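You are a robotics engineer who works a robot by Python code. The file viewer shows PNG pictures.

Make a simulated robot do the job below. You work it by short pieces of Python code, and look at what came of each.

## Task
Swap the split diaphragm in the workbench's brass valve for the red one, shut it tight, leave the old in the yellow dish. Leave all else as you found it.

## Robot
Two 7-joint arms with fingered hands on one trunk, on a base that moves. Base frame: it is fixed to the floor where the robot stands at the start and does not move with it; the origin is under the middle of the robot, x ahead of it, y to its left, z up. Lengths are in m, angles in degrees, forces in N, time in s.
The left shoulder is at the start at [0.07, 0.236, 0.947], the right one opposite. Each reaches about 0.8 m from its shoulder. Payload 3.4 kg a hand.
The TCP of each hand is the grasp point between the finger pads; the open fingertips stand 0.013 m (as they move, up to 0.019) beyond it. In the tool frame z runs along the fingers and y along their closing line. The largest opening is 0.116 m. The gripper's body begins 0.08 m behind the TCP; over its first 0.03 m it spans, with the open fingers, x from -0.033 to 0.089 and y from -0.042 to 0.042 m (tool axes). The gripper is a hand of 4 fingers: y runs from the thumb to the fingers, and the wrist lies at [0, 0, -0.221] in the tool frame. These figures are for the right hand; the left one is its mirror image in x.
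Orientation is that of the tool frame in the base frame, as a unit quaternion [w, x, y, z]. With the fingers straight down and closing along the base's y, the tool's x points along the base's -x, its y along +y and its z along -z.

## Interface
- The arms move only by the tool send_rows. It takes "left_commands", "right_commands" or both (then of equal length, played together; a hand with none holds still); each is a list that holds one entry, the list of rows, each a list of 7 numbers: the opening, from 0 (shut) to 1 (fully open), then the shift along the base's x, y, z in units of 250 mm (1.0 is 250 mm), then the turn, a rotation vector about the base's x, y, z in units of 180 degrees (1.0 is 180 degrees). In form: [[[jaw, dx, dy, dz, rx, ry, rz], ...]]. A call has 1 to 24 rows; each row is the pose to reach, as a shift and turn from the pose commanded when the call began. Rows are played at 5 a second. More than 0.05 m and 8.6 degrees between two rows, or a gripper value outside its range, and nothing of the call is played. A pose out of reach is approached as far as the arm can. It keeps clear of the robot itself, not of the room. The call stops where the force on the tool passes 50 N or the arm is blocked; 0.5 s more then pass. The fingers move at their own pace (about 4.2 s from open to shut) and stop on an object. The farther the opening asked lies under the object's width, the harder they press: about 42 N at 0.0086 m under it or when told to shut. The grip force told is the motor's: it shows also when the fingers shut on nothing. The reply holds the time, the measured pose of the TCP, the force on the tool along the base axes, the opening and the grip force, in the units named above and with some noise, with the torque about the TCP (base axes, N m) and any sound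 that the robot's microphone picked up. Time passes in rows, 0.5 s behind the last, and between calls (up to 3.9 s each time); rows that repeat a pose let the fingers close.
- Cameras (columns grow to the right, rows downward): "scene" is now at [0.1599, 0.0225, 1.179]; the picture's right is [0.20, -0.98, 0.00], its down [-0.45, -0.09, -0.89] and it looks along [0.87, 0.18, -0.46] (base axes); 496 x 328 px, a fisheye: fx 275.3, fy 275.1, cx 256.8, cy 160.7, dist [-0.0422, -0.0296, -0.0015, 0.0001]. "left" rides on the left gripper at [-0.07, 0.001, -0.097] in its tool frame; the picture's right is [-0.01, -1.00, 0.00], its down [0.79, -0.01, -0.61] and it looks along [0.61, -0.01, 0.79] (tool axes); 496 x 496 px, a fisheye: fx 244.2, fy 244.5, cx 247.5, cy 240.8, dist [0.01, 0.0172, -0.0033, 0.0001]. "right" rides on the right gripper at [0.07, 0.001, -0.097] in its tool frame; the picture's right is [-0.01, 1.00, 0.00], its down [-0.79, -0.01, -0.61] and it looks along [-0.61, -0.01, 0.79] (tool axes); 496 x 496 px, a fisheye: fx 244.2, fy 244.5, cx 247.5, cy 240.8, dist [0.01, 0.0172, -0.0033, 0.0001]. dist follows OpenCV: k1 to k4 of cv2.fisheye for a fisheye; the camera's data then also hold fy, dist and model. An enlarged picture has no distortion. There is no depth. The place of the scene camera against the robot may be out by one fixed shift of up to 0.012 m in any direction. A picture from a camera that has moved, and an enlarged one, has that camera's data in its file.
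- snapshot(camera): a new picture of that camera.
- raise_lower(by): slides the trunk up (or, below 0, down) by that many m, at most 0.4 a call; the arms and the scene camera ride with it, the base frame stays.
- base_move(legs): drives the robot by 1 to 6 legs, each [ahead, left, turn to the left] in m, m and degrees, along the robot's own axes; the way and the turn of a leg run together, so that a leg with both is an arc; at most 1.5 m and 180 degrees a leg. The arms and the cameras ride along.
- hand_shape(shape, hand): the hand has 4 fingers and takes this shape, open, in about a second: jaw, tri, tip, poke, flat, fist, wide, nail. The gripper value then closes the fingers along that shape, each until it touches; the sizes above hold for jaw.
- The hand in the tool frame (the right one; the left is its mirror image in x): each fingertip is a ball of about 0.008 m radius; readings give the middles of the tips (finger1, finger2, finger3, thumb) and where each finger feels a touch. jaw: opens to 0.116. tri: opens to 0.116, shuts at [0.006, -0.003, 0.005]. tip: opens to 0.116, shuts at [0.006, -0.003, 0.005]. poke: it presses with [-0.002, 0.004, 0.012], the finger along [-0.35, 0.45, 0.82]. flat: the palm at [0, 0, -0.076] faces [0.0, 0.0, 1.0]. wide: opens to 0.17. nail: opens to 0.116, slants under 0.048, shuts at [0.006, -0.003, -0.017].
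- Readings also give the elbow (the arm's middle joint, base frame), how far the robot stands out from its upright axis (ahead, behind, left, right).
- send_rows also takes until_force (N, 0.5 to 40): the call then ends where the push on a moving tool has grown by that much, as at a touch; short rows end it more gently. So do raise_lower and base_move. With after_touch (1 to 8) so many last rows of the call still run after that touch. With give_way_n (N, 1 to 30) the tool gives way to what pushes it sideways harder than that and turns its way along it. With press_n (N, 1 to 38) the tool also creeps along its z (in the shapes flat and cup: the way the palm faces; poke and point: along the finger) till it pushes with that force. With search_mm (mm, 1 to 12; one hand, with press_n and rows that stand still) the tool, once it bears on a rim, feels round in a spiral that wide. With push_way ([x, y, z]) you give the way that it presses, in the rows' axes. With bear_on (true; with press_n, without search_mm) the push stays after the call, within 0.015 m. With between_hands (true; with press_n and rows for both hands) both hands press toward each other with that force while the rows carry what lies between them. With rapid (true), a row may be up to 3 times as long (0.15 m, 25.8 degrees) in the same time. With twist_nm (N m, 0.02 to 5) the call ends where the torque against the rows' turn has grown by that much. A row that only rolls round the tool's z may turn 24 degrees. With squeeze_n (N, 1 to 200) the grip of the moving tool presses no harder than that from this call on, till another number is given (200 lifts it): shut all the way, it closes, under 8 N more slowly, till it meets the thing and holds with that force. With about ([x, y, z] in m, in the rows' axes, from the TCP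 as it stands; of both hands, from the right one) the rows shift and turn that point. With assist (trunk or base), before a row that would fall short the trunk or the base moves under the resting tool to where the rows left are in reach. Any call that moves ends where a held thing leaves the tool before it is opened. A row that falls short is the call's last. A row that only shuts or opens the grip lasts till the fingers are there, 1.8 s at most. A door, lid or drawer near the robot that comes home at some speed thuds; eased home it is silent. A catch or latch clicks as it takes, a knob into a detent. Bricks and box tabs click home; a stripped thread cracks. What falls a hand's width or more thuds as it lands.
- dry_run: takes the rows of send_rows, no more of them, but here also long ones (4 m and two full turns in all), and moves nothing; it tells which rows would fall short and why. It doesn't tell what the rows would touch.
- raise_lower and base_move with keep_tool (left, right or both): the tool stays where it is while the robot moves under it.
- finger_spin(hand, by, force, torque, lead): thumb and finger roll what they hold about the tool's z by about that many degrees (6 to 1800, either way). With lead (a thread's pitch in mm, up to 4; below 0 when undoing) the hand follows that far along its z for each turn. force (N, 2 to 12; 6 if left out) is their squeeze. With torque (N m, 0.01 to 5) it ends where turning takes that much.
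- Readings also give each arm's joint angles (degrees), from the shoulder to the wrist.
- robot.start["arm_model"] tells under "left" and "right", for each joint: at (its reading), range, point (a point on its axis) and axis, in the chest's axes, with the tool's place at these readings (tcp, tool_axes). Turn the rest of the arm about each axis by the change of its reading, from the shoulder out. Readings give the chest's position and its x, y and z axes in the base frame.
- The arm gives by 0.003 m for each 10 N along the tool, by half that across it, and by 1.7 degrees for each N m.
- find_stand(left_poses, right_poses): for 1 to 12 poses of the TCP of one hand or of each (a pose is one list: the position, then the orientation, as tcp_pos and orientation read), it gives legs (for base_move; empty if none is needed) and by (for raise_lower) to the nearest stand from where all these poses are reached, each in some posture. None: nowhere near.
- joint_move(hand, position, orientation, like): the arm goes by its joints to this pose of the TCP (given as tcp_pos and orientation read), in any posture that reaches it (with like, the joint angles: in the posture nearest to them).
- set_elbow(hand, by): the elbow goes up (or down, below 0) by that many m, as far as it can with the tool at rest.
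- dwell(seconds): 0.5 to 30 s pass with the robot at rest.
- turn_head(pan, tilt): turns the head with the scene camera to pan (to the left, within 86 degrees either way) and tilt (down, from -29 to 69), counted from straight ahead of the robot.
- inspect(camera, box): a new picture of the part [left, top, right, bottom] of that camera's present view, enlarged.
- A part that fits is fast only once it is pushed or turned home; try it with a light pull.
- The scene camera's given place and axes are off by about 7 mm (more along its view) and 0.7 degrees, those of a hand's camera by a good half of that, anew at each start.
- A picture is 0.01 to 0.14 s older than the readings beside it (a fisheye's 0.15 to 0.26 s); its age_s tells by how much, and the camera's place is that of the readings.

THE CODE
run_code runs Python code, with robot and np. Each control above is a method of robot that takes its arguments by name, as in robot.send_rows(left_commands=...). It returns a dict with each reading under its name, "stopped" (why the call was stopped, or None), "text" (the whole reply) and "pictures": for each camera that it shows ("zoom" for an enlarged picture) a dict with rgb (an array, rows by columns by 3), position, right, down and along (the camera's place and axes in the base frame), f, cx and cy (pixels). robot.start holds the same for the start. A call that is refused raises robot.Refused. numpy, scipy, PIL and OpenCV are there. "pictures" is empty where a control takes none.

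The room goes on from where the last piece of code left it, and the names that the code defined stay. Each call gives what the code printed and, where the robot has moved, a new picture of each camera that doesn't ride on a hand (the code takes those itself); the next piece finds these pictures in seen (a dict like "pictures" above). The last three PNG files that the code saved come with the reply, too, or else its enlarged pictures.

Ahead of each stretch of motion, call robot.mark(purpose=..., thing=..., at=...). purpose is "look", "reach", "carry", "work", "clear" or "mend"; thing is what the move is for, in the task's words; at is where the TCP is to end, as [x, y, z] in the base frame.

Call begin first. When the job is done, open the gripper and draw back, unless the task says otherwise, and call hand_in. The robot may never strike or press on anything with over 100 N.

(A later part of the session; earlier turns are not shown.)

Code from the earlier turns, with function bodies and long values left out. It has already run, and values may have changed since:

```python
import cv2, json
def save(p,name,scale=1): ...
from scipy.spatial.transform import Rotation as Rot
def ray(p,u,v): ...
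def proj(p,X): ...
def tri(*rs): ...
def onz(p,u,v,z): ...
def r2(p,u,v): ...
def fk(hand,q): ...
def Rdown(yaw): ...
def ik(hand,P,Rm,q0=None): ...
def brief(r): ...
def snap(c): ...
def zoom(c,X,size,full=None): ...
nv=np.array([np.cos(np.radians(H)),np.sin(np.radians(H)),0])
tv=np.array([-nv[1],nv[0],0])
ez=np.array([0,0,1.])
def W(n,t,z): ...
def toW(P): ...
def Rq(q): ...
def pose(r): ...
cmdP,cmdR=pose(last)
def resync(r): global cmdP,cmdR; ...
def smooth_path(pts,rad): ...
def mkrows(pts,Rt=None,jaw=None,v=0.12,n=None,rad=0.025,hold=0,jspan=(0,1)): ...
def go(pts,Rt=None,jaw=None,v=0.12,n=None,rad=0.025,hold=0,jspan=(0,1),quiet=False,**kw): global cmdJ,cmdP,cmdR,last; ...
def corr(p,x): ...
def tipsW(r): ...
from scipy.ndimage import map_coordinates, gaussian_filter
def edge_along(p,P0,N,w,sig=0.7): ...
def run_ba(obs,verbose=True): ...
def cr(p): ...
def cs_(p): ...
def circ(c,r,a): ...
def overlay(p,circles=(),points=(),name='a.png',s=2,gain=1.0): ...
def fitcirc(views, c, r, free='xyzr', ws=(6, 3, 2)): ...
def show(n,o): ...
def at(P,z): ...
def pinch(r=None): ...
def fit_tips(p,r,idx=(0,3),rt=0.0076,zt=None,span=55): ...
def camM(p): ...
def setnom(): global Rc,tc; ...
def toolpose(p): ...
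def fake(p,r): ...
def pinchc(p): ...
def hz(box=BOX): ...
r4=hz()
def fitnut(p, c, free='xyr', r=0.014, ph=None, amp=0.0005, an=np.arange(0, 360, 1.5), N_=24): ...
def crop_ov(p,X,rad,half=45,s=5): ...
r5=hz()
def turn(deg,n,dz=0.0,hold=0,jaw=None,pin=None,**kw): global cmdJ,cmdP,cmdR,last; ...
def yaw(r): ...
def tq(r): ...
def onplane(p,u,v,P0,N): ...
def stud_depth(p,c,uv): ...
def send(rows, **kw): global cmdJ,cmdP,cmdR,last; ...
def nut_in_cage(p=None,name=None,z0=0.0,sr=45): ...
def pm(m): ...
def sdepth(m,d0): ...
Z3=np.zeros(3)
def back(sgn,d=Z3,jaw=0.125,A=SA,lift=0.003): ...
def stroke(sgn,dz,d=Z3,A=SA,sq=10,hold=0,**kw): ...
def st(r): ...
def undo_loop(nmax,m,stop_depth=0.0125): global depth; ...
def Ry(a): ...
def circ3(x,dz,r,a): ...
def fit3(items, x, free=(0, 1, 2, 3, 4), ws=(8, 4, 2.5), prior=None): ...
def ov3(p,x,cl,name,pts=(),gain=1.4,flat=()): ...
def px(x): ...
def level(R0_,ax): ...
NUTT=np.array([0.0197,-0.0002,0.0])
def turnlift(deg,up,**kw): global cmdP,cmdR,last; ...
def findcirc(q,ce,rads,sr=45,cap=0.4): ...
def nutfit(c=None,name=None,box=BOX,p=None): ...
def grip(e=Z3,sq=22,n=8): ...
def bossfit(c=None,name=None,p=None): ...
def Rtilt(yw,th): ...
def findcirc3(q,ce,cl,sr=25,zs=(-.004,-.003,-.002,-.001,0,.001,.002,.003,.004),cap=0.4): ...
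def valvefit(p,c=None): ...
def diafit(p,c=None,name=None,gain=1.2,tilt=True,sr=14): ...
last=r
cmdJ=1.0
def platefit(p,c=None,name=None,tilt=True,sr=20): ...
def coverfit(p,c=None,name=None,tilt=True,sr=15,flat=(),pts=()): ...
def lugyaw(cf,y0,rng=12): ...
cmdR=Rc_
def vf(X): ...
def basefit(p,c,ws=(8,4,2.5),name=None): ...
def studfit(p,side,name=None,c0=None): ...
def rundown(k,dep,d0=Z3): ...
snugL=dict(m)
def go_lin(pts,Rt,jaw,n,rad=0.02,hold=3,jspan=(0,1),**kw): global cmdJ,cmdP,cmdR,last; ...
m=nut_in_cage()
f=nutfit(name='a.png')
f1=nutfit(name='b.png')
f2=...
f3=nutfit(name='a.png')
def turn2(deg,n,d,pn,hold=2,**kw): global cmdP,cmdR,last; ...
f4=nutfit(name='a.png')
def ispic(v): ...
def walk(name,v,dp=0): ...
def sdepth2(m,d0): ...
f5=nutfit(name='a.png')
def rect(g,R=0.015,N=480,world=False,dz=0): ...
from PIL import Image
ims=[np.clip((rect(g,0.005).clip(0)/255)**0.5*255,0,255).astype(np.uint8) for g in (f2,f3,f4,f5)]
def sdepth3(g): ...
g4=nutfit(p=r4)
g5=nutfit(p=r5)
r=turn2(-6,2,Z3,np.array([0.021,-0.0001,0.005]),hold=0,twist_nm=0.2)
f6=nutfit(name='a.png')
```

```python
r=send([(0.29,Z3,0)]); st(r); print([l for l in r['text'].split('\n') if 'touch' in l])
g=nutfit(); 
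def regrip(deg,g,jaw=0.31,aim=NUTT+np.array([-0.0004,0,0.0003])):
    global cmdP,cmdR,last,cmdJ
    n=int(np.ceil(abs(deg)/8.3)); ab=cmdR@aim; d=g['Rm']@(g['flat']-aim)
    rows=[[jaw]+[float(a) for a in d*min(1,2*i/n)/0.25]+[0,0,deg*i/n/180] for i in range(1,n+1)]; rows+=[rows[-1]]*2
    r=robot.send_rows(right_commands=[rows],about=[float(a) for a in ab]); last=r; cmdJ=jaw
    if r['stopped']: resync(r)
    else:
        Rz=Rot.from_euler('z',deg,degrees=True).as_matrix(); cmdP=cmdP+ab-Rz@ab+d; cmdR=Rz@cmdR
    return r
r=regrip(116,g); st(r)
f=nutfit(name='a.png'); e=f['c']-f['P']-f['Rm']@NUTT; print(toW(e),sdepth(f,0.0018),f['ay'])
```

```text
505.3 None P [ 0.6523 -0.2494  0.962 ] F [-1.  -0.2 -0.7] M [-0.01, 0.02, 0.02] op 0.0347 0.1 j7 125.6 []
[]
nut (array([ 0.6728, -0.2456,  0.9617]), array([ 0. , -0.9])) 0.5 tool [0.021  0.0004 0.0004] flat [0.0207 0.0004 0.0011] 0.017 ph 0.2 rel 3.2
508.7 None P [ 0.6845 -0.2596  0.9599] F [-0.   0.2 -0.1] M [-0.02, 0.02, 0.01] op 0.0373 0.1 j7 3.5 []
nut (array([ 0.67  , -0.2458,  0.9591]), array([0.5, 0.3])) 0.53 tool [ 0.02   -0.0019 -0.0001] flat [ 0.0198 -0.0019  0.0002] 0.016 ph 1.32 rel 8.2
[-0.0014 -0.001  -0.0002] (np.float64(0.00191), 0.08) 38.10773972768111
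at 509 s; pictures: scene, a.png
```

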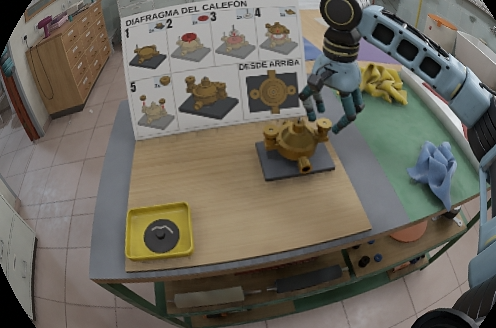

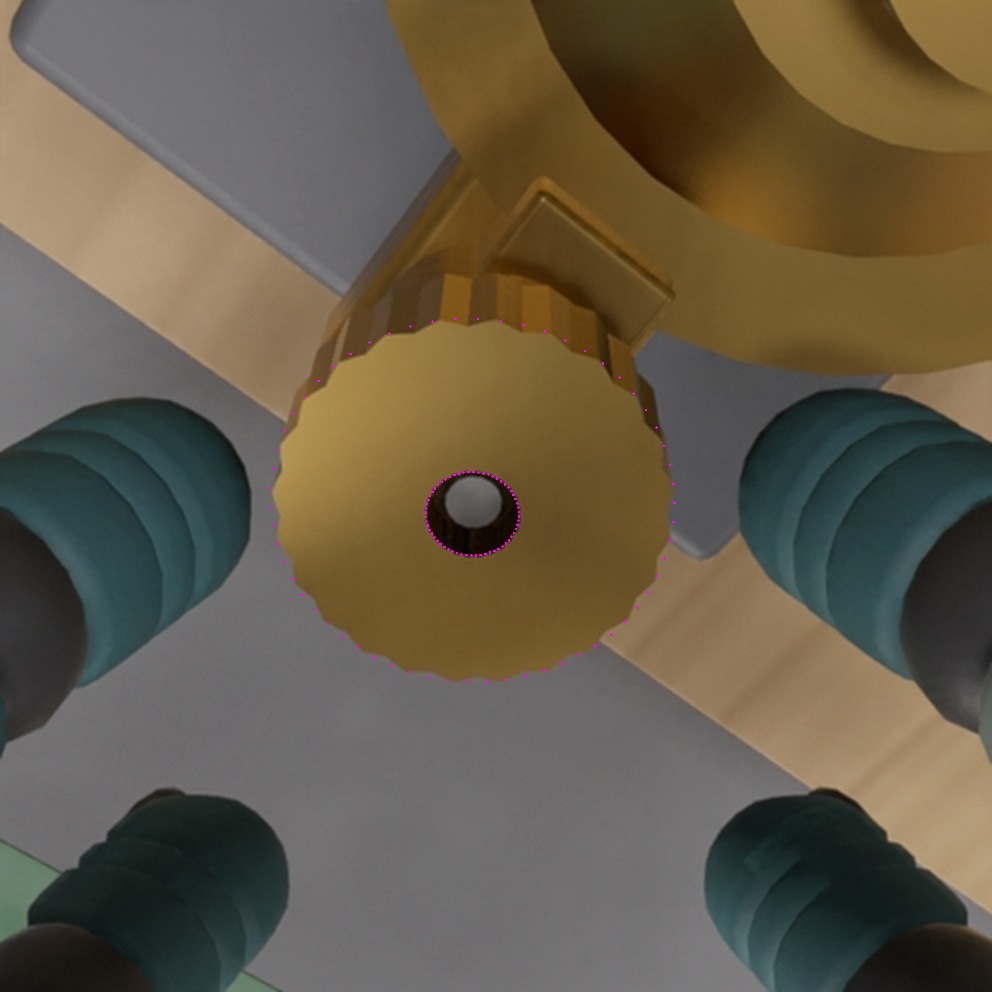

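```python
print('f6',f6['ph'],sdepth(f6,0.0018),sdepth3(f6))
print('g',g['ph'],sdepth(g,0.0018),sdepth3(g))
print('f',f['ph'],sdepth(f,0.0018),sdepth3(f))
for i in range(3):
    h=nutfit(); print(h['ph'],sdepth(h,0.0018),sdepth3(h))
brief(r)
ims=[np.clip((rect(k,0.005).clip(0)/255)**0.5*255,0,255).astype(np.uint8) for k in (f1,f6,g,f)]
Image.fromarray(np.vstack([np.hstack(ims[:2]),np.hstack(ims[2:])])).save('b.png')
```

```text
f6 14.66 (np.float64(0.00177), 0.09) (1.766, 1.844, np.float64(2.009), np.float64(3.325))
g 0.2 (np.float64(0.00193), 0.1) (1.898, 1.949, np.float64(2.007), np.float64(3.323))
f 1.32 (np.float64(0.00191), 0.08) (1.888, 1.917, np.float64(1.999), np.float64(3.306))
nut (array([ 0.67  , -0.2458,  0.9591]), array([0.5, 0.4])) 0.51 tool [ 0.02   -0.0019 -0.0002] flat [ 0.0198 -0.0019  0.0002] 0.016 ph 1.32 rel 8.2
1.32 (np.float64(0.00192), 0.09) (1.889, 1.919, np.float64(1.998), np.float64(3.306))
nut (array([ 0.67  , -0.2458,  0.9591]), array([0.5, 0.3])) 0.5 tool [ 0.02   -0.0019 -0.0001] flat [ 0.0198 -0.0019  0.0002] 0.016 ph 1.32 rel 8.2
1.32 (np.float64(0.00191), 0.09) (1.884, 1.923, np.float64(2.0), np.float64(3.307))
nut (array([ 0.67  , -0.2458,  0.9591]), array([0.5, 0.3])) 0.51 tool [ 0.02   -0.0019 -0.0001] flat [ 0.0198 -0.0019  0.0003] 0.016 ph 1.33 rel 8.2
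1.33 (np.float64(0.00191), 0.1) (1.889, 1.923, np.float64(1.999), np.float64(3.304))
clock: 508.7
right_tcp_pos: [0.7293, 0.0642, 0.9599]
right_orientation: [-0.003, 0.226, 0.974, -0.005]
right_force: [0.1, 0.0, 0.2]
right_mean force: [-0.12, 0.15, -0.12]
right_moment: [-0.02, 0.02, 0.01]
right_opening: 0.0373
right_finger_force: 0.1
right_shape: tip
right_fingertips: [[0.0188, 0.0249, 0.0042], [-0.0185, 0.0259, 0.0043], [-0.0192, -0.0263, 0.0049], [0.0182, -0.0261, 0.004]]
right_joint angles: [93.8, 47.8, -79.4, 89.1, 92.5, -104.0, 3.5]
right joints allow a turn about the tool's z of: [170.0, -170.0]
robot x, y, heading: [0.1652, 0.067, 25.8]
chest position: [0.1628, 0.0652, 1.0921]
at 509 s; pictures: b.png
```

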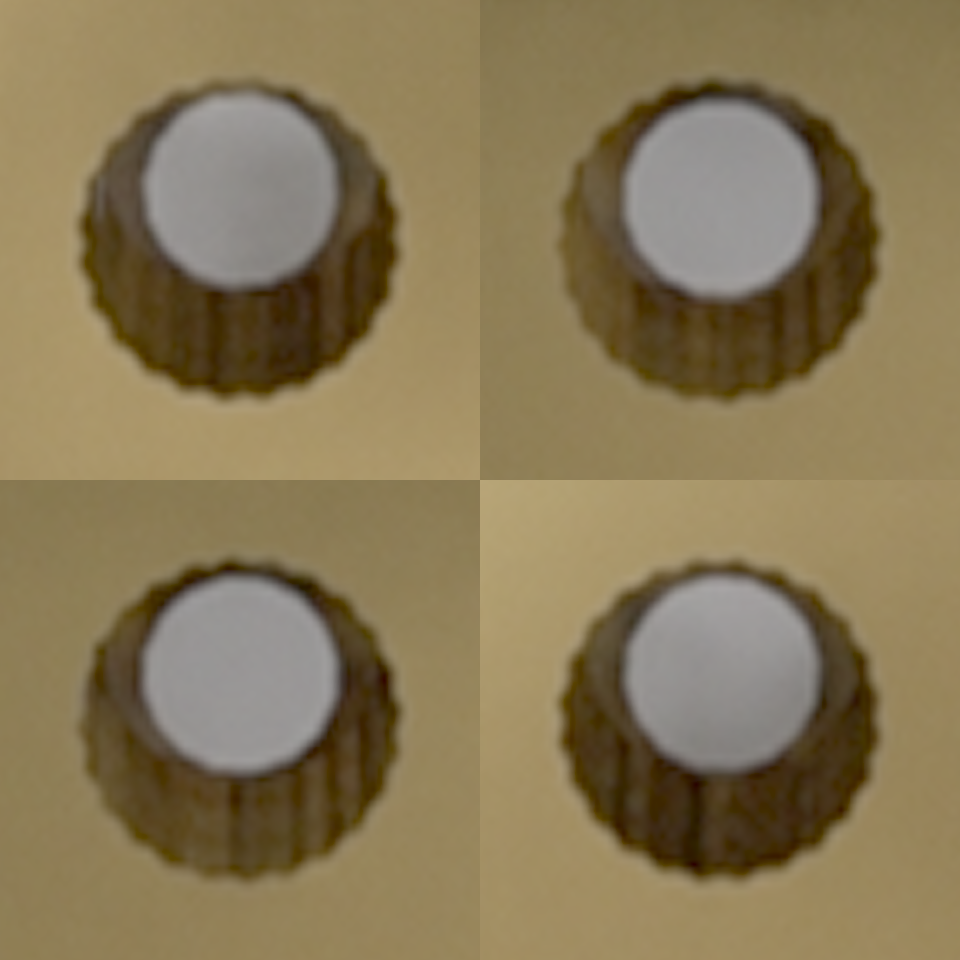

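```python
rd=robot.dwell(seconds=2.0); brief(rd)
h=nutfit(); print(h['ph'],h['ay'],sdepth(h,0.0018),sdepth3(h))
```

```text
clock: 510.7
right_tcp_pos: [0.7293, 0.0641, 0.9598]
right_orientation: [-0.002, 0.226, 0.974, -0.005]
right_force: [0.6, -0.5, 0.3]
right_mean force: [-0.19, 0.05, -0.14]
right_moment: [0.02, -0.01, 0.01]
right_opening: 0.0373
right_finger_force: 0.1
right_shape: tip
right_fingertips: [[0.0188, 0.0249, 0.0042], [-0.0185, 0.0259, 0.0043], [-0.0192, -0.0263, 0.0049], [0.0182, -0.0261, 0.004]]
right_joint angles: [93.8, 47.8, -79.4, 89.1, 92.5, -104.0, 3.5]
robot x, y, heading: [0.1652, 0.067, 25.8]
chest position: [0.1628, 0.0652, 1.0921]
nut (array([ 0.6702, -0.2453,  0.9594]), array([0.6, 0.4])) 0.49 tool [ 0.0202 -0.0013 -0.0006] flat [ 0.02   -0.0013 -0.0001] 0.017 ph 0.16 rel 7.1
0.16 38.01775355644306 (np.float64(0.00189), 0.0) (1.879, 1.919, np.float64(2.001), np.float64(3.307))
at 511 s; pictures: scene, 606_zoom.png
```

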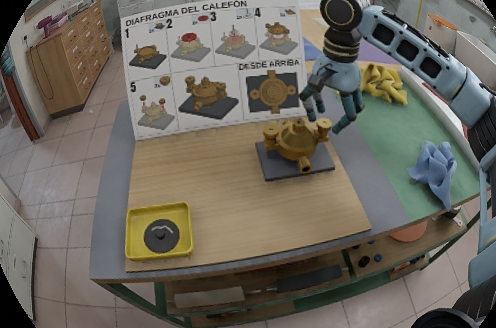

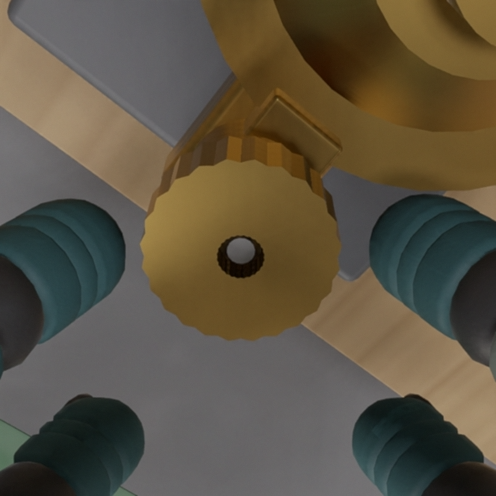

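```python
e=h['Rm']@(h['flat']-np.array([0.019,-0.0002,0.0003]))*0.8
r=send([(0.29,e,0)]+[(0,e,0)]*4,squeeze_n=25); st(r); print(tq(r))
k1=nutfit(); print(sdepth(k1,0.0018),sdepth3(k1),k1['ay'])
if r['right_finger_force']>8 and r['right_opening']>0.011:
    pn=k1['flat']*np.array([1,1,0])+np.array([0,0,0.005])
    r=turn2(-37.5,7,Z3,pn,hold=1,twist_nm=0.2); st(r); print(tq(r))
    k2=nutfit(name='a.png'); print(sdepth(k2,0.0018),sdepth3(k2),k2['ay'])
```

```text
513.6 None P [ 0.6828 -0.2586  0.9602] F [-0.2  0.2  0.2] M [-0.01, -0.05, -0.08] op 0.0172 24.9 j7 3.9 []
[-0.0119 -0.0542 -0.0802]
nut (array([ 0.672 , -0.2461,  0.9606]), array([ 0.3, -0.2])) 0.45 tool [ 0.0193 -0.001  -0.0001] flat [ 0.0192 -0.001   0.    ] 0.021 ph 0.77 rel 8.0
(np.float64(0.00177), 0.0) (1.763, 1.82, np.float64(2.011), np.float64(3.304)) 37.81369116197237
516.6 stopped in row 8 (right hand): the torque grew by the amount asked; the commanded pose is now the measured one P [ 0.6723 -0.2648  0.9601] F [ 0.5  0.1 -0.4] M [0.03, -0.03, 0.22] op 0.017 24.4 j7 41.3 []
[ 0.0352 -0.0244  0.2294]
nut (array([ 0.6718, -0.2458,  0.9607]), array([-0.8, -0. ])) 0.45 tool [ 0.0195 -0.001   0.0004] flat [ 0.0198 -0.001  -0.0002] 0.019 ph 7.05 rel 5.8
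(np.float64(0.00178), 0.0) (1.798, 1.786, np.float64(2.017), np.float64(3.28)) 1.254028734092559
at 517 s; pictures: scene, a.png
```

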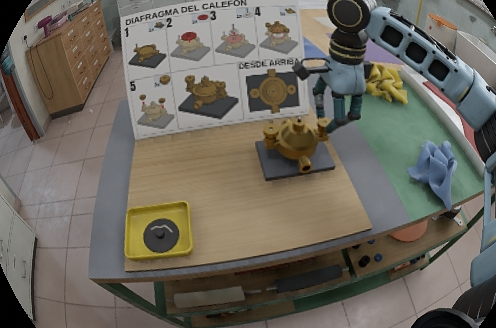

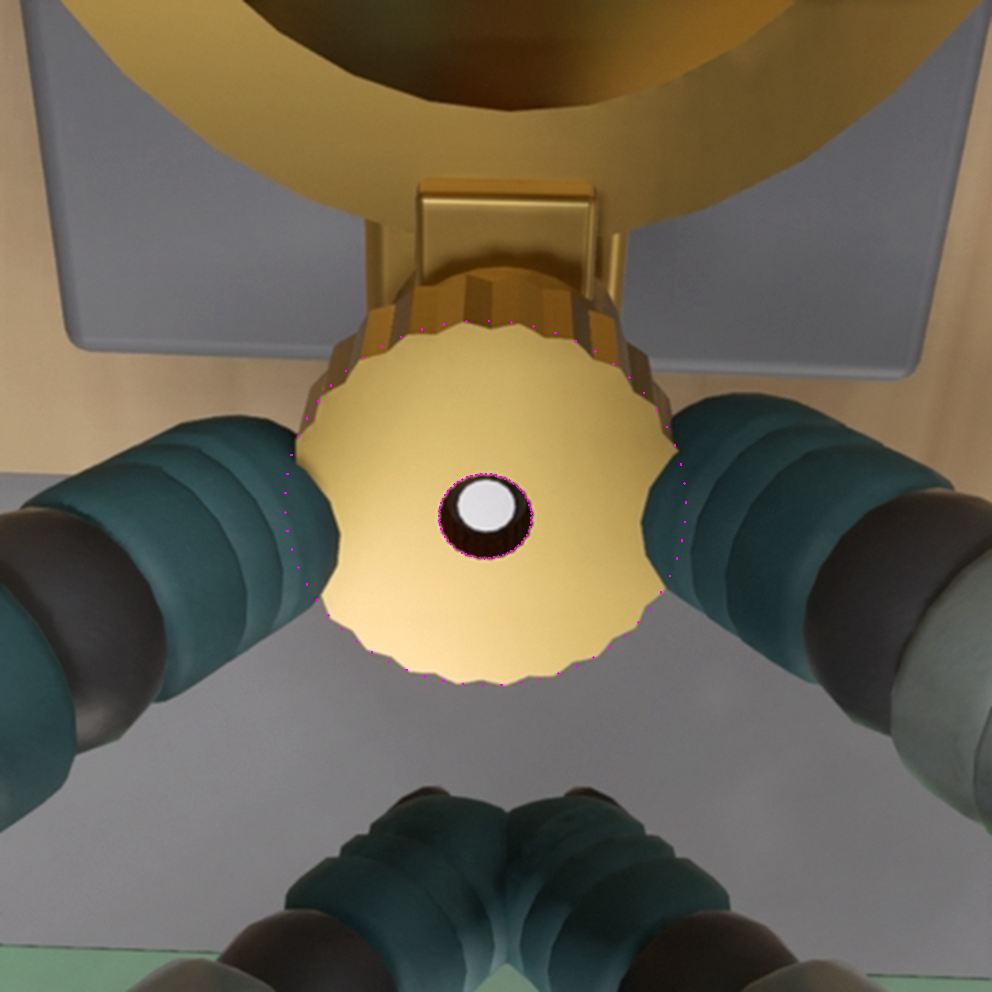

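```python
brief(r)
z=zoom('scene',W(0.66,-0.19,0.91),110); save(z,'c.png',2)
p=hz([98,20,398,320]); S,x=studfit(p,-1)
bf=basefit(p,W(0.672,-0.194,0.932))
```

```text
clock: 516.6
right_tcp_pos: [0.7205, 0.0542, 0.9601]
right_orientation: [-0.002, 0.522, 0.853, -0.004]
right_force: [0.4, 0.3, -0.4]
right_moment: [0.03, -0.03, 0.22]
right_opening: 0.017
right_finger_force: 24.4
right_shape: tip
right_fingertips: [[0.0187, 0.0177, 0.0038], [-0.0186, 0.0049, 0.0043], [-0.0197, -0.0036, 0.0036], [0.0165, -0.0193, 0.0025]]
right_touch: [[0.0177, 0.0136, 0.0039], -, -, [0.0177, -0.0143, 0.0031]]
right_joint angles: [94.9, 50.5, -80.3, 92.5, 94.0, -103.6, 41.3]
right joints allow a turn about the tool's z of: [130.0, -210.0]
robot x, y, heading: [0.1652, 0.067, 25.8]
chest position: [0.1632, 0.0658, 1.0883]
stopped in row 8 (right hand): the torque grew by the amount asked; the commanded pose is now the measured one
cover (array([ 0.6725, -0.1938,  0.9696]), array([-0. , -0.1])) 0.21
base [ 0.6721 -0.1939  0.9331] yaw -0.94 0.16 62
at 517 s; pictures: c.png
```

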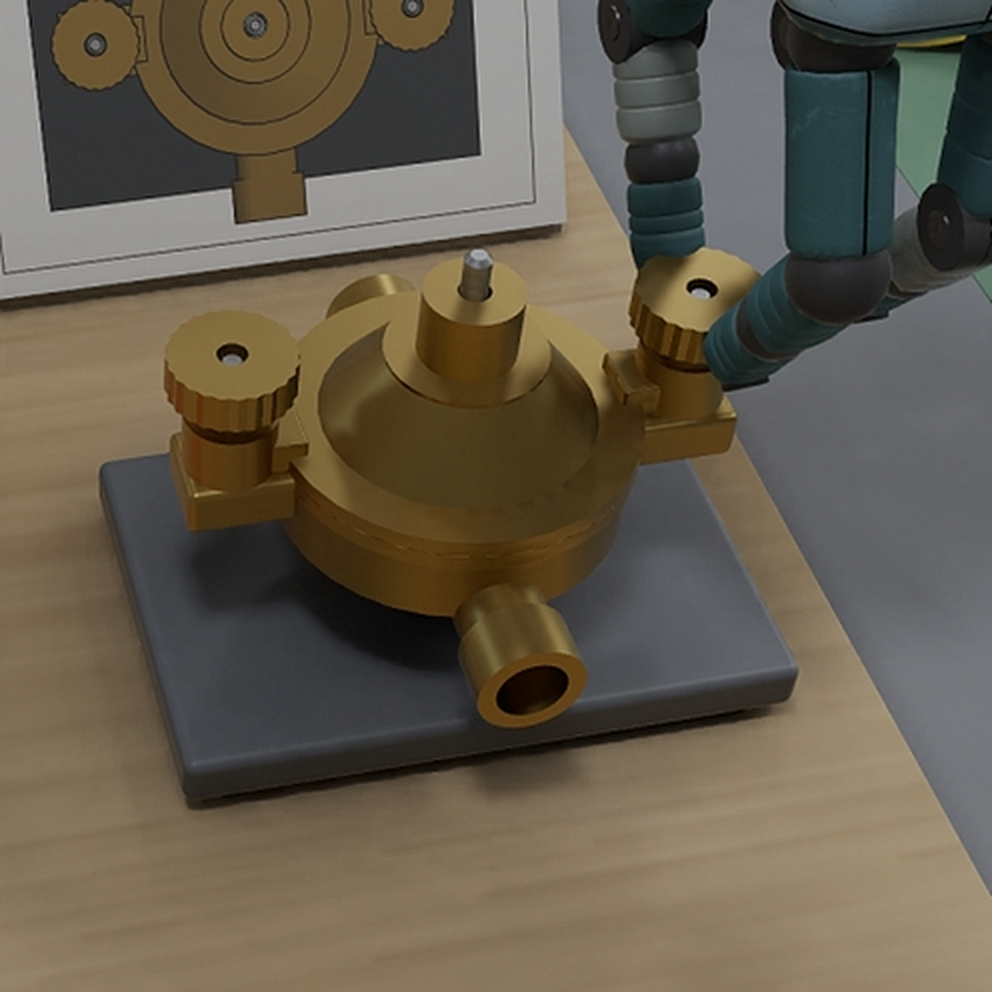

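```python
r=turn2(-10,4,Z3,np.array([0.0195,-0.001,0.005]),hold=2,twist_nm=0.1); st(r); print(tq(r))
k3=nutfit(name='a.png'); print(sdepth(k3,0.0018),sdepth3(k3),k3['ay']); brief(r)
```

```text
518.6 stopped in row 6 (right hand): the torque grew by the amount asked; the commanded pose is now the measured one P [ 0.6694 -0.2641  0.958 ] F [-0.6  0.1 -0.1] M [0.0, -0.03, 0.3] op 0.0172 25.0 j7 50.8 []
[ 0.0022 -0.0323  0.2893]
nut (array([ 0.6716, -0.2454,  0.9594]), array([-0.9, -0. ])) 0.36 tool [ 0.0194 -0.001   0.0006] flat [ 0.0197 -0.001  -0.0001] 0.018 ph 14.8 rel 7.6
(np.float64(0.00175), 0.01) (1.773, 1.773, np.float64(2.021), np.float64(3.291)) -7.820634487497837
clock: 518.6
right_tcp_pos: [0.7176, 0.0536, 0.958]
right_orientation: [-0.002, 0.588, 0.808, -0.005]
right_force: [0.6, -1.1, 0.8]
right_mean force: [-0.56, -0.11, -0.09]
right_moment: [0.0, -0.03, 0.3]
right_opening: 0.0172
right_finger_force: 25.0
right_shape: tip
right_fingertips: [[0.0187, 0.0177, 0.0038], [-0.0186, 0.0049, 0.0043], [-0.0197, -0.0036, 0.0036], [0.0177, -0.0189, 0.0029]]
right_touch: [[0.0181, 0.0135, 0.0035], -, -, [0.0197, -0.0138, 0.0034]]
right_joint angles: [94.7, 50.9, -80.0, 93.3, 94.1, -103.8, 50.8]
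right joints allow a turn about the tool's z of: [120.0, -220.0]
robot x, y, heading: [0.1652, 0.067, 25.8]
chest position: [0.1631, 0.0656, 1.0883]
stopped in row 6 (right hand): the torque grew by the amount asked; the commanded pose is now the measured one
at 519 s; pictures: scene, a.png
```

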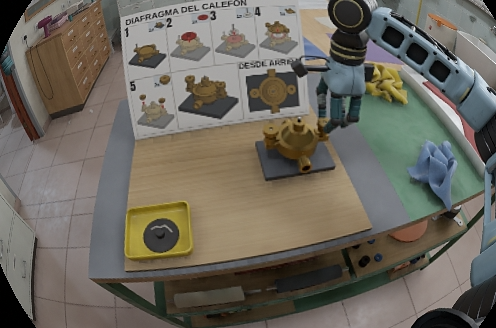

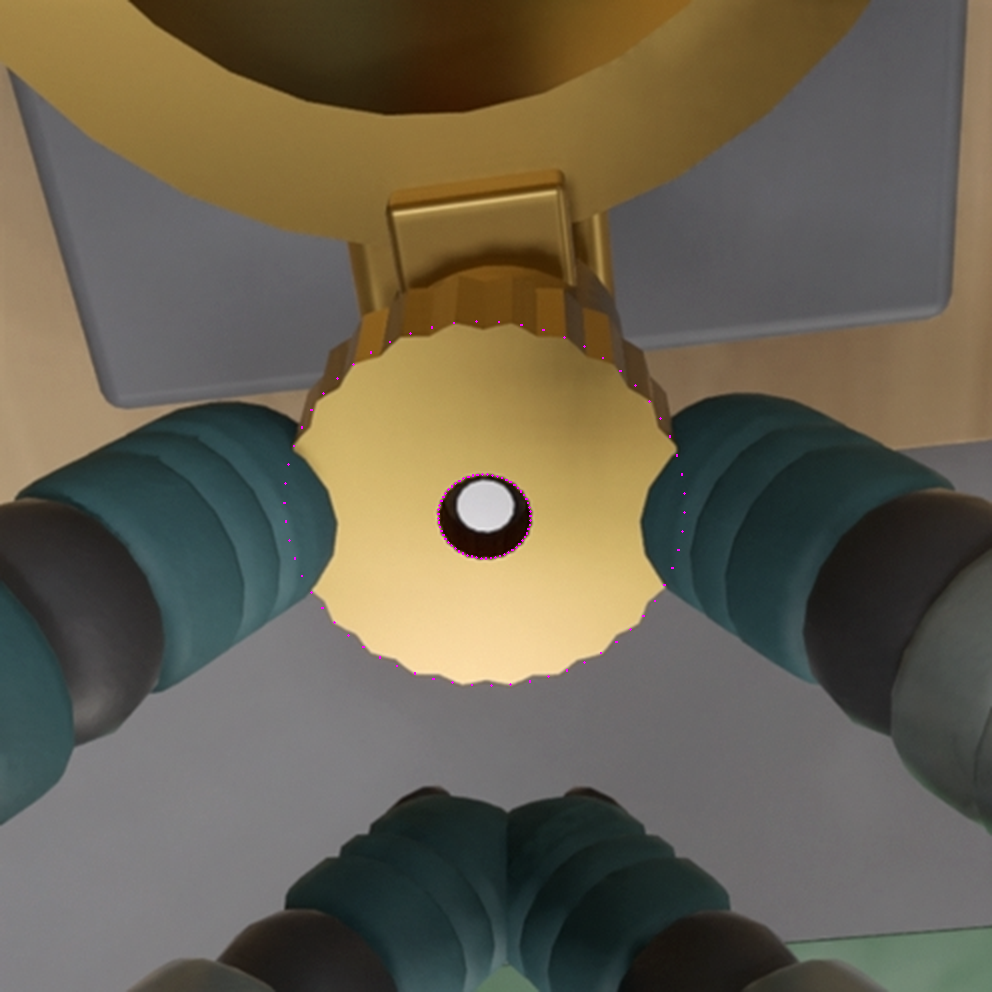

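```python
robot.mark(purpose='clear',thing='right nut',at=[float(a) for a in at(cmdP,1.0)])
r=send([(0.33,Z3,0)]); st(r); tch=r.get('right_touch'); print(tch)
k4=nutfit(name='b.png'); print(sdepth(k4,0.0018),sdepth3(k4),k4['ay'])
assert tch is None
Rl=Ry(205); nutLv=W(0.6742,-0.1422,0.9605); aim=np.array([0.019,-0.0002,0.0004]); G=nutLv-Rl@aim
robot.mark(purpose='reach',thing='left nut',at=[float(a) for a in G])
pts=[at(cmdP,1.009),at(G,1.009),at(G,0.980)]
rows,_=mkrows(pts,None,0.33,0.12,20,0.02,0,(0,1)); n=len(rows)
w=np.array([0,0,0.15,0.5,0.85]+[1]*(n-9)+[0.8,0.55,0.3,0.1]); s_=np.cumsum(w)/w.sum()
dy=205-k4['ay']; Rres=Rot.from_euler('z',-dy,degrees=True).as_matrix()@Rl@cmdR.T; rres=Rot.from_matrix(Rres).as_rotvec(); print(np.degrees(rres))
R2_=[]
for a,k in zip(rows,s_):
    rv=(Rot.from_euler('z',dy*k,degrees=True)*Rot.from_rotvec(rres*k)).as_rotvec()
    if rv[2]<-0.1: nr=np.linalg.norm(rv); rv=-rv/nr*(2*np.pi-nr)
    R2_.append(list(a[:4])+[float(x) for x in rv/np.pi]); print(toW(cmdP+np.array(a[1:4])*0.25),np.degrees(rv).round(1))
R2_+=[R2_[-1]]*3
print(robot.dry_run(right_commands=[R2_])['text'][:200])
```

```text
519.9 None P [ 0.6694 -0.264   0.9584] F [ 0.   0.  -0.3] M [0.0, 0.03, 0.01] op 0.038 0.1 j7 51.2 []
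None
nut (array([ 0.6709, -0.2463,  0.9607]), array([-0.2, -0.1])) 0.47 tool [ 0.0195 -0.0012  0.0002] flat [ 0.0196 -0.0012  0.0001] 0.016 ph 0.44 rel 8.7
(np.float64(0.00192), 0.01) (1.935, 1.925, np.float64(2.015), np.float64(3.284)) -8.24660344015165
[ 0.327  -0.5238 -0.3581]
[ 0.6694 -0.2641  0.9595] [0. 0. 0.]
[ 0.6694 -0.2641  0.9637] [0. 0. 0.]
[ 0.6694 -0.2641  0.9704] [ 0.  -0.   2.2]
[ 0.6694 -0.2641  0.9792] [ 0.  -0.   9.7]
[ 0.6694 -0.264   0.9899] [ 0.  -0.  22.4]
[ 0.6693 -0.261   1.0015] [ 0.1 -0.1 37.3]
[ 0.6691 -0.25    1.0085] [ 0.1 -0.1 52.3]
[ 0.6687 -0.2357  1.009 ] [ 0.2 -0.1 67.2]
[ 0.6683 -0.2208  1.009 ] [ 0.2 -0.1 82.2]
[ 0.668  -0.2056  1.009 ] [ 0.3 -0.1 97.1]
[ 0.6676 -0.1903  1.009 ] [  0.4  -0.  112. ]
[ 0.6672 -0.1754  1.009 ] [  0.5   0.  127. ]
[ 0.6669 -0.1611  1.009 ] [  0.5   0.1 141.9]
[ 0.6665 -0.1477  1.009 ] [  0.6   0.2 156.9]
[ 0.6662 -0.1356  1.0075] [  0.7   0.4 171.8]
[ 0.6661 -0.1277  1.0008] [  0.7   0.5 186.7]
[ 0.666  -0.1252  0.9924] [  0.8   0.7 198.7]
[ 0.666  -0.1251  0.9857] [  0.8   0.8 206.9]
[ 0.666  -0.1251  0.9815] [  0.8   0.9 211.4]
[ 0.666  -0.1251  0.98  ] [  0.8   0.9 212.9]
every row is in reach
right fingertips at the last pose, as now bent (base frame): [[0.651, 0.145, 0.977], [0.623, 0.17, 0.977], [0.657, 0.21, 0.977], [0.686, 0.186, 0.978]]
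at 520 s; pictures: scene, b.png
```

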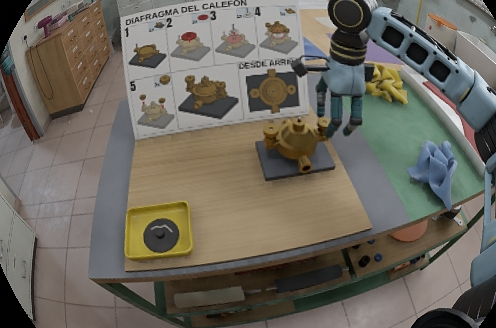

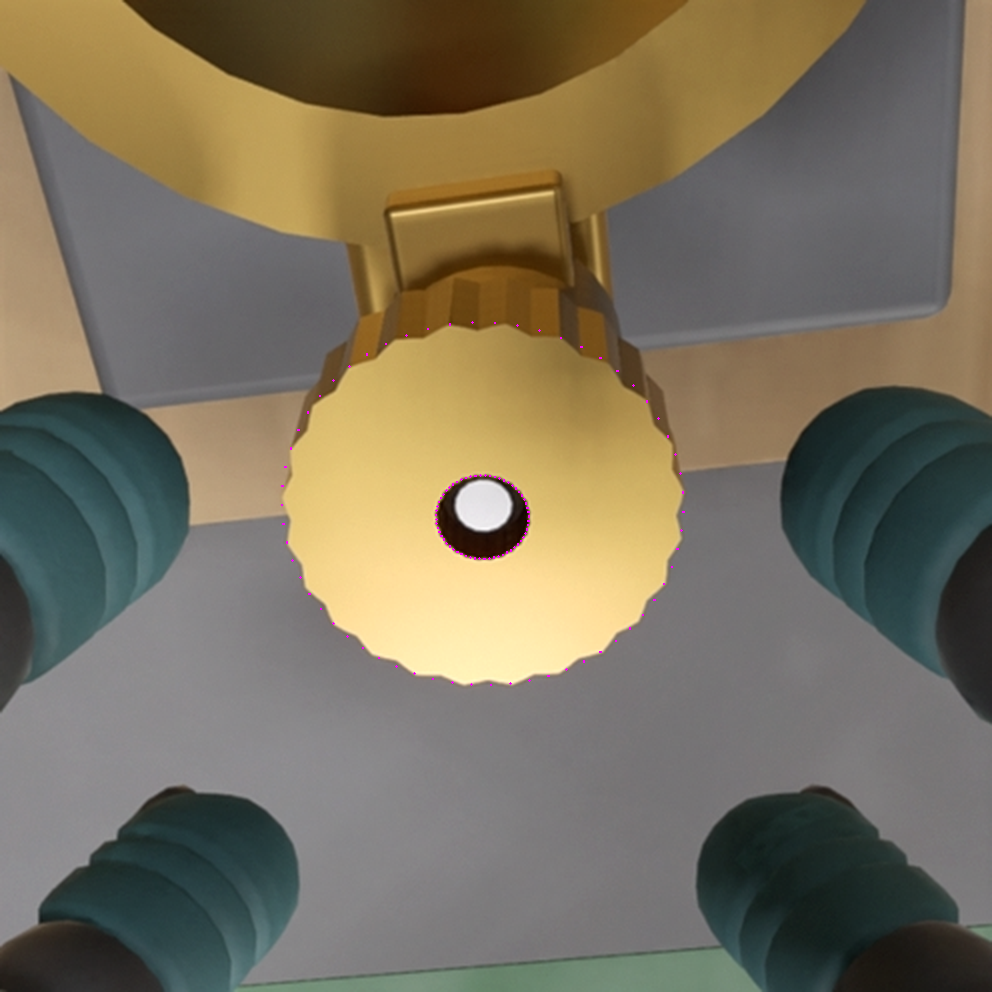

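```python
r=robot.send_rows(right_commands=[R2_],rapid=True); last=r; cmdJ=0.33; st(r)
assert not r['stopped']
cmdP=np.array(pts[-1]); cmdR=Rl
f=nutfit(nutLv,name='b.png',box=[168,100,328,260]); d=f['c']-f['P']-Rl@aim; print(toW(d),f['ay'])
assert f['res']<0.05 and np.linalg.norm(d[:2])<0.005
r=go([cmdP+d],n=4,hold=2,quiet=True); st(r); print(r.get('right_touch'))
l0=nutfit(name='a.png'); e=l0['Rm']@(l0['flat']-aim); print(toW(e),sdepth(l0,0.0019),sdepth3(l0),l0['ay'])
```

```text
524.5 None P [ 0.6665 -0.124   0.9824] F [ 0.3  0.1 -0.5] M [-0.02, 0.0, 0.02] op 0.038 0.1 j7 -145.8 []
nut (array([ 0.675 , -0.1436,  0.9616]), array([-0.5, -0.2])) 0.42 tool [ 0.0196 -0.0003  0.0214] flat [ 0.0195 -0.0003  0.0218] 0.017 ph 5.82 rel 11.3
[ 0.     -0.0005 -0.0214] -155.4627515678038
525.9 None P [ 0.6669 -0.125   0.9606] F [-0.1  0.1  0.1] M [-0.03, -0.03, 0.01] op 0.038 0.1 j7 -145.5 []
None
nut (array([ 0.6736, -0.1433,  0.9616]), array([-0.4, -0. ])) 0.64 tool [ 0.0188 -0.0007  0.0011] flat [ 0.0187 -0.0007  0.0013] 0.013 ph 5.97 rel 11.3
[ 0.0003  0.0005 -0.0009] (np.float64(0.00192), 0.09) (1.918, 2.089, np.float64(1.997), np.float64(3.358)) -155.35644686744345
at 526 s; pictures: scene, b.png, a.png
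```

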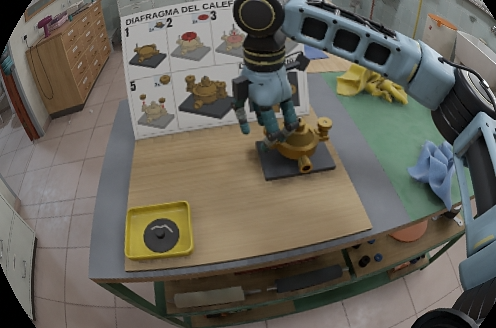

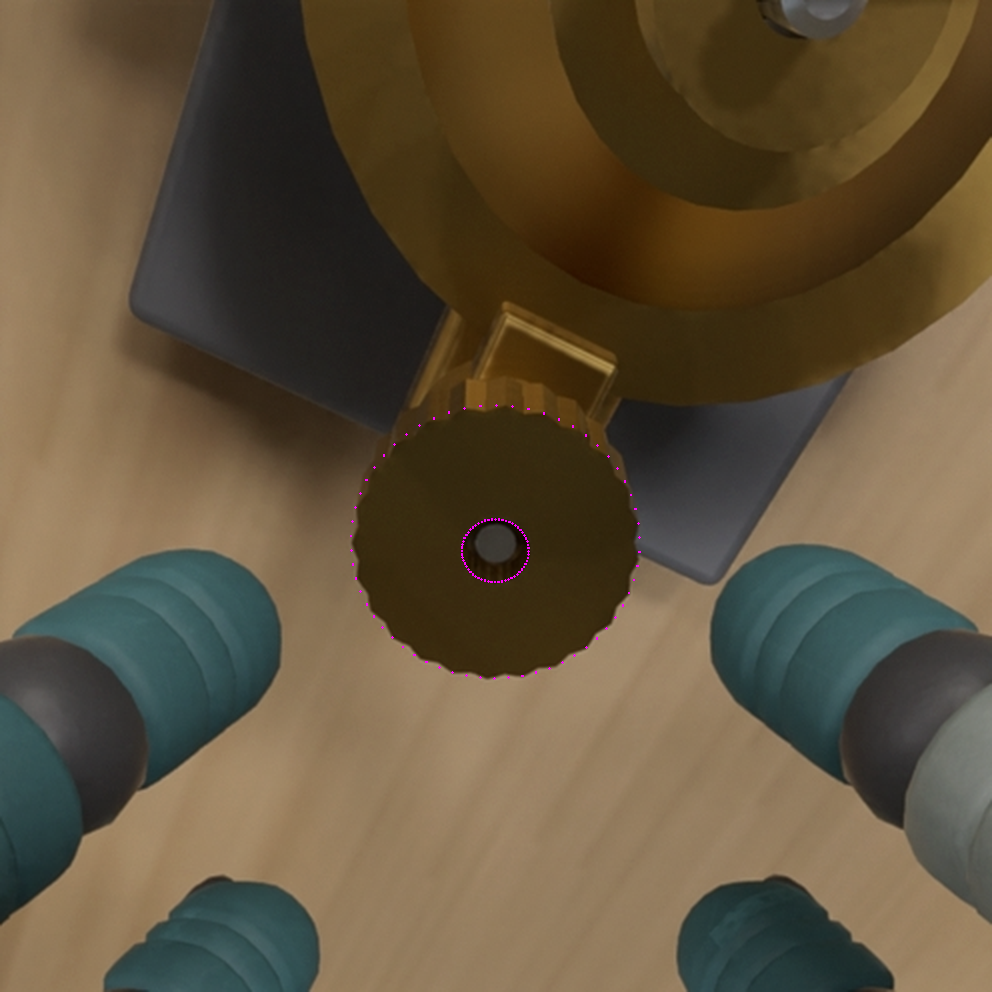

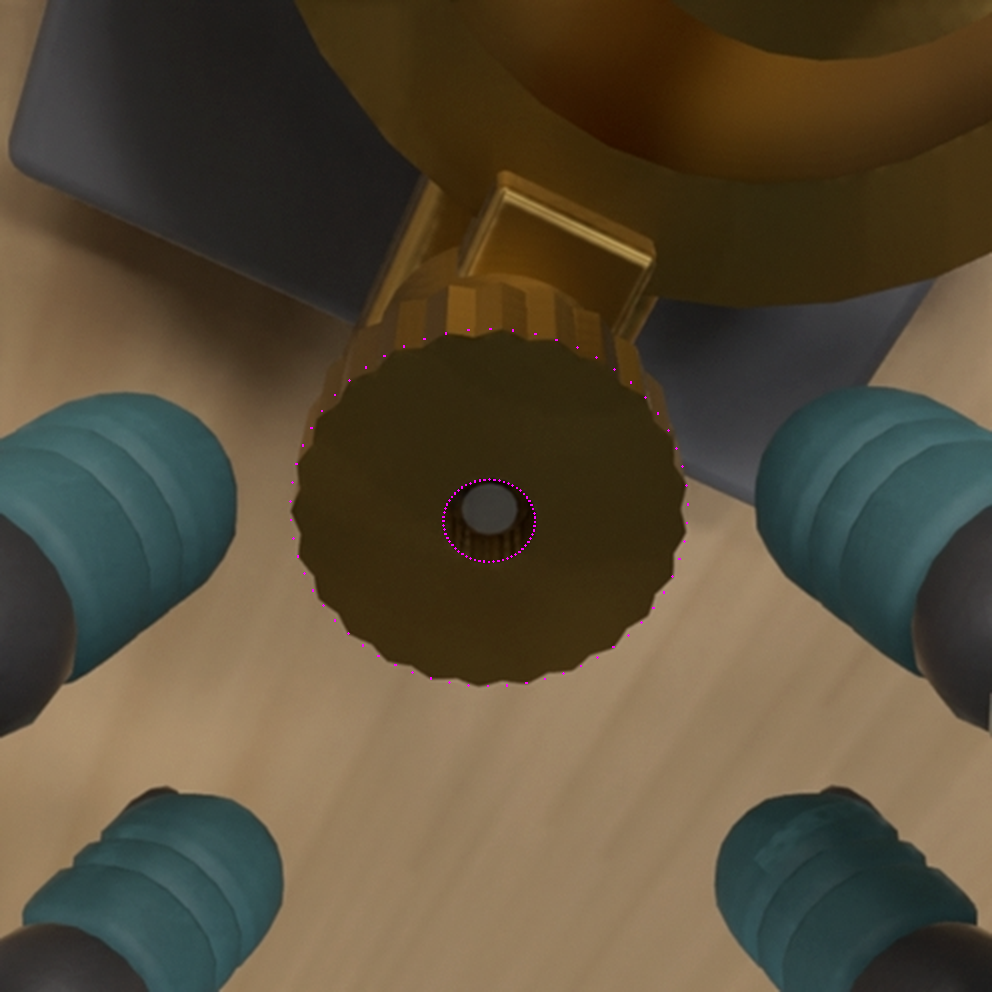

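```python
robot.mark(purpose='work',thing='left nut',at=[float(a) for a in cmdP])
r=send([(0,Z3,0)]*4,squeeze_n=25); st(r); print(tq(r),r.get('right_touch'))
l1=nutfit(); print(sdepth(l1,0.0018),sdepth3(l1),l1['ay'])
assert r['right_finger_force']>8 and r['right_opening']>0.011
pn=l1['flat']*np.array([1,1,0])+np.array([0,0,0.005]); ab=cmdR@pn
angs=[7.4*i for i in range(1,8)]+[51.8+3.5*i for i in range(1,15)]
rows=[[0.,0,0,0,0,0,-a/180] for a in angs]; rows+=[rows[-1]]*2
r=robot.send_rows(right_commands=[rows],about=[float(a) for a in ab],twist_nm=0.27); last=r; resync(r); st(r); print(tq(r))
l2=nutfit(name='a.png'); print(sdepth(l2,0.0018),sdepth3(l2),l2['ay']); brief(r)
```

```text
528.7 None P [ 0.6657 -0.1238  0.9592] F [-0.1  0.1  0. ] M [-0.02, 0.02, 0.03] op 0.0162 25.2 j7 -145.4 []
[-0.0202  0.0197  0.0302] [[0.0195, 0.0143, 0.0038], None, None, [0.018, -0.0119, 0.0027]]
nut (array([ 0.6747, -0.1418,  0.9621]), array([ 0.1, -0.4])) 0.68 tool [ 0.0191 -0.      0.0003] flat [ 0.0191 -0.      0.0003] 0.017 ph 6.15 rel 11.7
(np.float64(0.00187), 0.13) (1.858, 1.972, np.float64(2.001), np.float64(3.317)) -155.50583512325997
532.8 stopped in row 15 (right hand): the torque grew by the amount asked; the commanded pose is now the measured one P [ 0.6866 -0.1291  0.9585] F [-1.3  0.2 -0.3] M [-0.03, -0.04, 0.19] op 0.0162 24.9 j7 -79.0 []
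[-0.0334 -0.044   0.2089]
nut (array([ 0.6727, -0.1434,  0.9612]), array([-0.4,  0.3])) 0.55 tool [ 0.0193  0.0001 -0.0001] flat [0.0191 0.0001 0.0003] 0.02 ph 9.79 rel 11.0
(np.float64(0.00171), 0.1) (1.683, 1.794, np.float64(2.0), np.float64(3.319)) 133.8069137206565
clock: 532.8
right_tcp_pos: [0.6743, 0.1826, 0.9585]
right_orientation: [-0.003, -0.57, 0.821, 0.002]
right_force: [-1.2, -0.4, -0.3]
right_moment: [-0.03, -0.04, 0.19]
right_opening: 0.0162
right_finger_force: 24.9
right_shape: tip
right_fingertips: [[0.0186, 0.0183, 0.0044], [-0.0194, 0.0064, 0.0043], [-0.0185, -0.0043, 0.0034], [0.0182, -0.0179, 0.0026]]
right_touch: [[0.0178, 0.014, 0.0035], -, -, [0.0172, -0.0126, 0.0032]]
right_joint angles: [98.4, 29.0, -85.3, 83.1, 96.6, -99.5, -79.0]
right joints allow a turn about the tool's z of: [250.0, -90.0]
robot x, y, heading: [0.1652, 0.067, 25.8]
chest position: [0.1612, 0.0656, 1.0891]
stopped in row 15 (right hand): the torque grew by the amount asked; the commanded pose is now the measured one
at 533 s; pictures: scene, a.png
```

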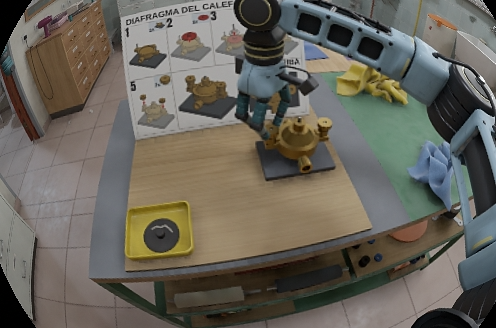

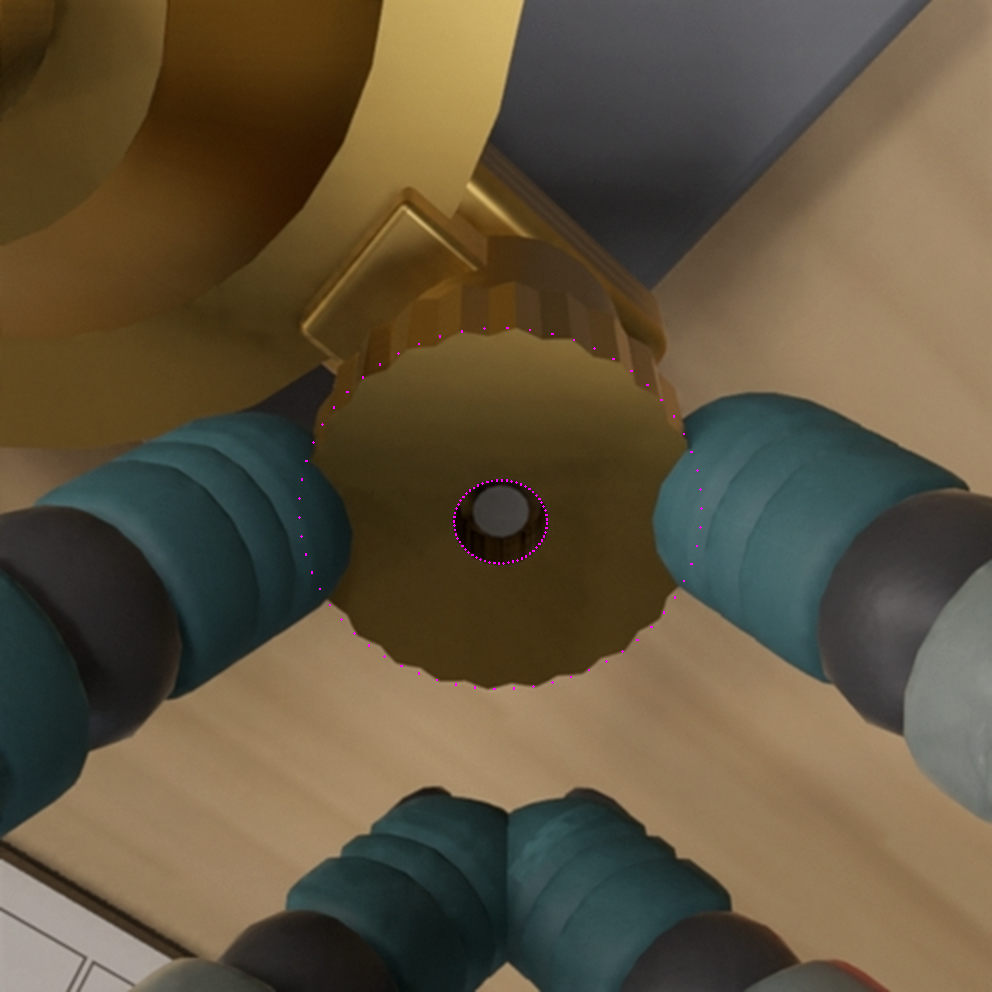

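```python
r=turn2(-13,6,Z3,np.array([0.0191,0.0,0.005]),hold=2,twist_nm=0.15); st(r); print(tq(r))
l3=nutfit(name='a.png'); print(sdepth(l3,0.0018),sdepth3(l3),l3['ay']); brief(r)
```

```text
534.1 stopped in row 4 (right hand): the torque grew by the amount asked; the commanded pose is now the measured one P [ 0.688  -0.1312  0.9603] F [-1.   0.5  0.3] M [-0.04, 0.0, 0.29] op 0.0162 24.9 j7 -75.3 []
[-0.0348 -0.0077  0.3091]
nut (array([ 0.6737, -0.1437,  0.9599]), array([-0. ,  0.6])) 0.48 tool [ 0.0196 -0.0001  0.0001] flat [ 0.0194 -0.      0.0005] 0.026 ph 7.43 rel 12.7
(np.float64(0.00173), 0.1) (1.692, 1.784, np.float64(2.004), np.float64(3.32)) 129.7614974608135
clock: 534.1
right_tcp_pos: [0.6765, 0.1813, 0.9603]
right_orientation: [-0.004, -0.541, 0.841, 0.002]
right_force: [-1.1, 0.0, 0.3]
right_moment: [-0.04, 0.0, 0.29]
right_opening: 0.0162
right_finger_force: 24.9
right_shape: tip
right_fingertips: [[0.0186, 0.0183, 0.0044], [-0.0194, 0.0064, 0.0043], [-0.0185, -0.0043, 0.0034], [0.0172, -0.0175, 0.0035]]
right_touch: [[0.0182, 0.0145, 0.0038], -, -, [0.0185, -0.0126, 0.0024]]
right_joint angles: [98.2, 29.0, -85.0, 82.8, 96.5, -99.8, -75.3]
right joints allow a turn about the tool's z of: [250.0, -90.0]
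robot x, y, heading: [0.1652, 0.067, 25.8]
chest position: [0.1616, 0.0656, 1.0891]
stopped in row 4 (right hand): the torque grew by the amount asked; the commanded pose is now the measured one
at 534 s; pictures: scene, a.png
```

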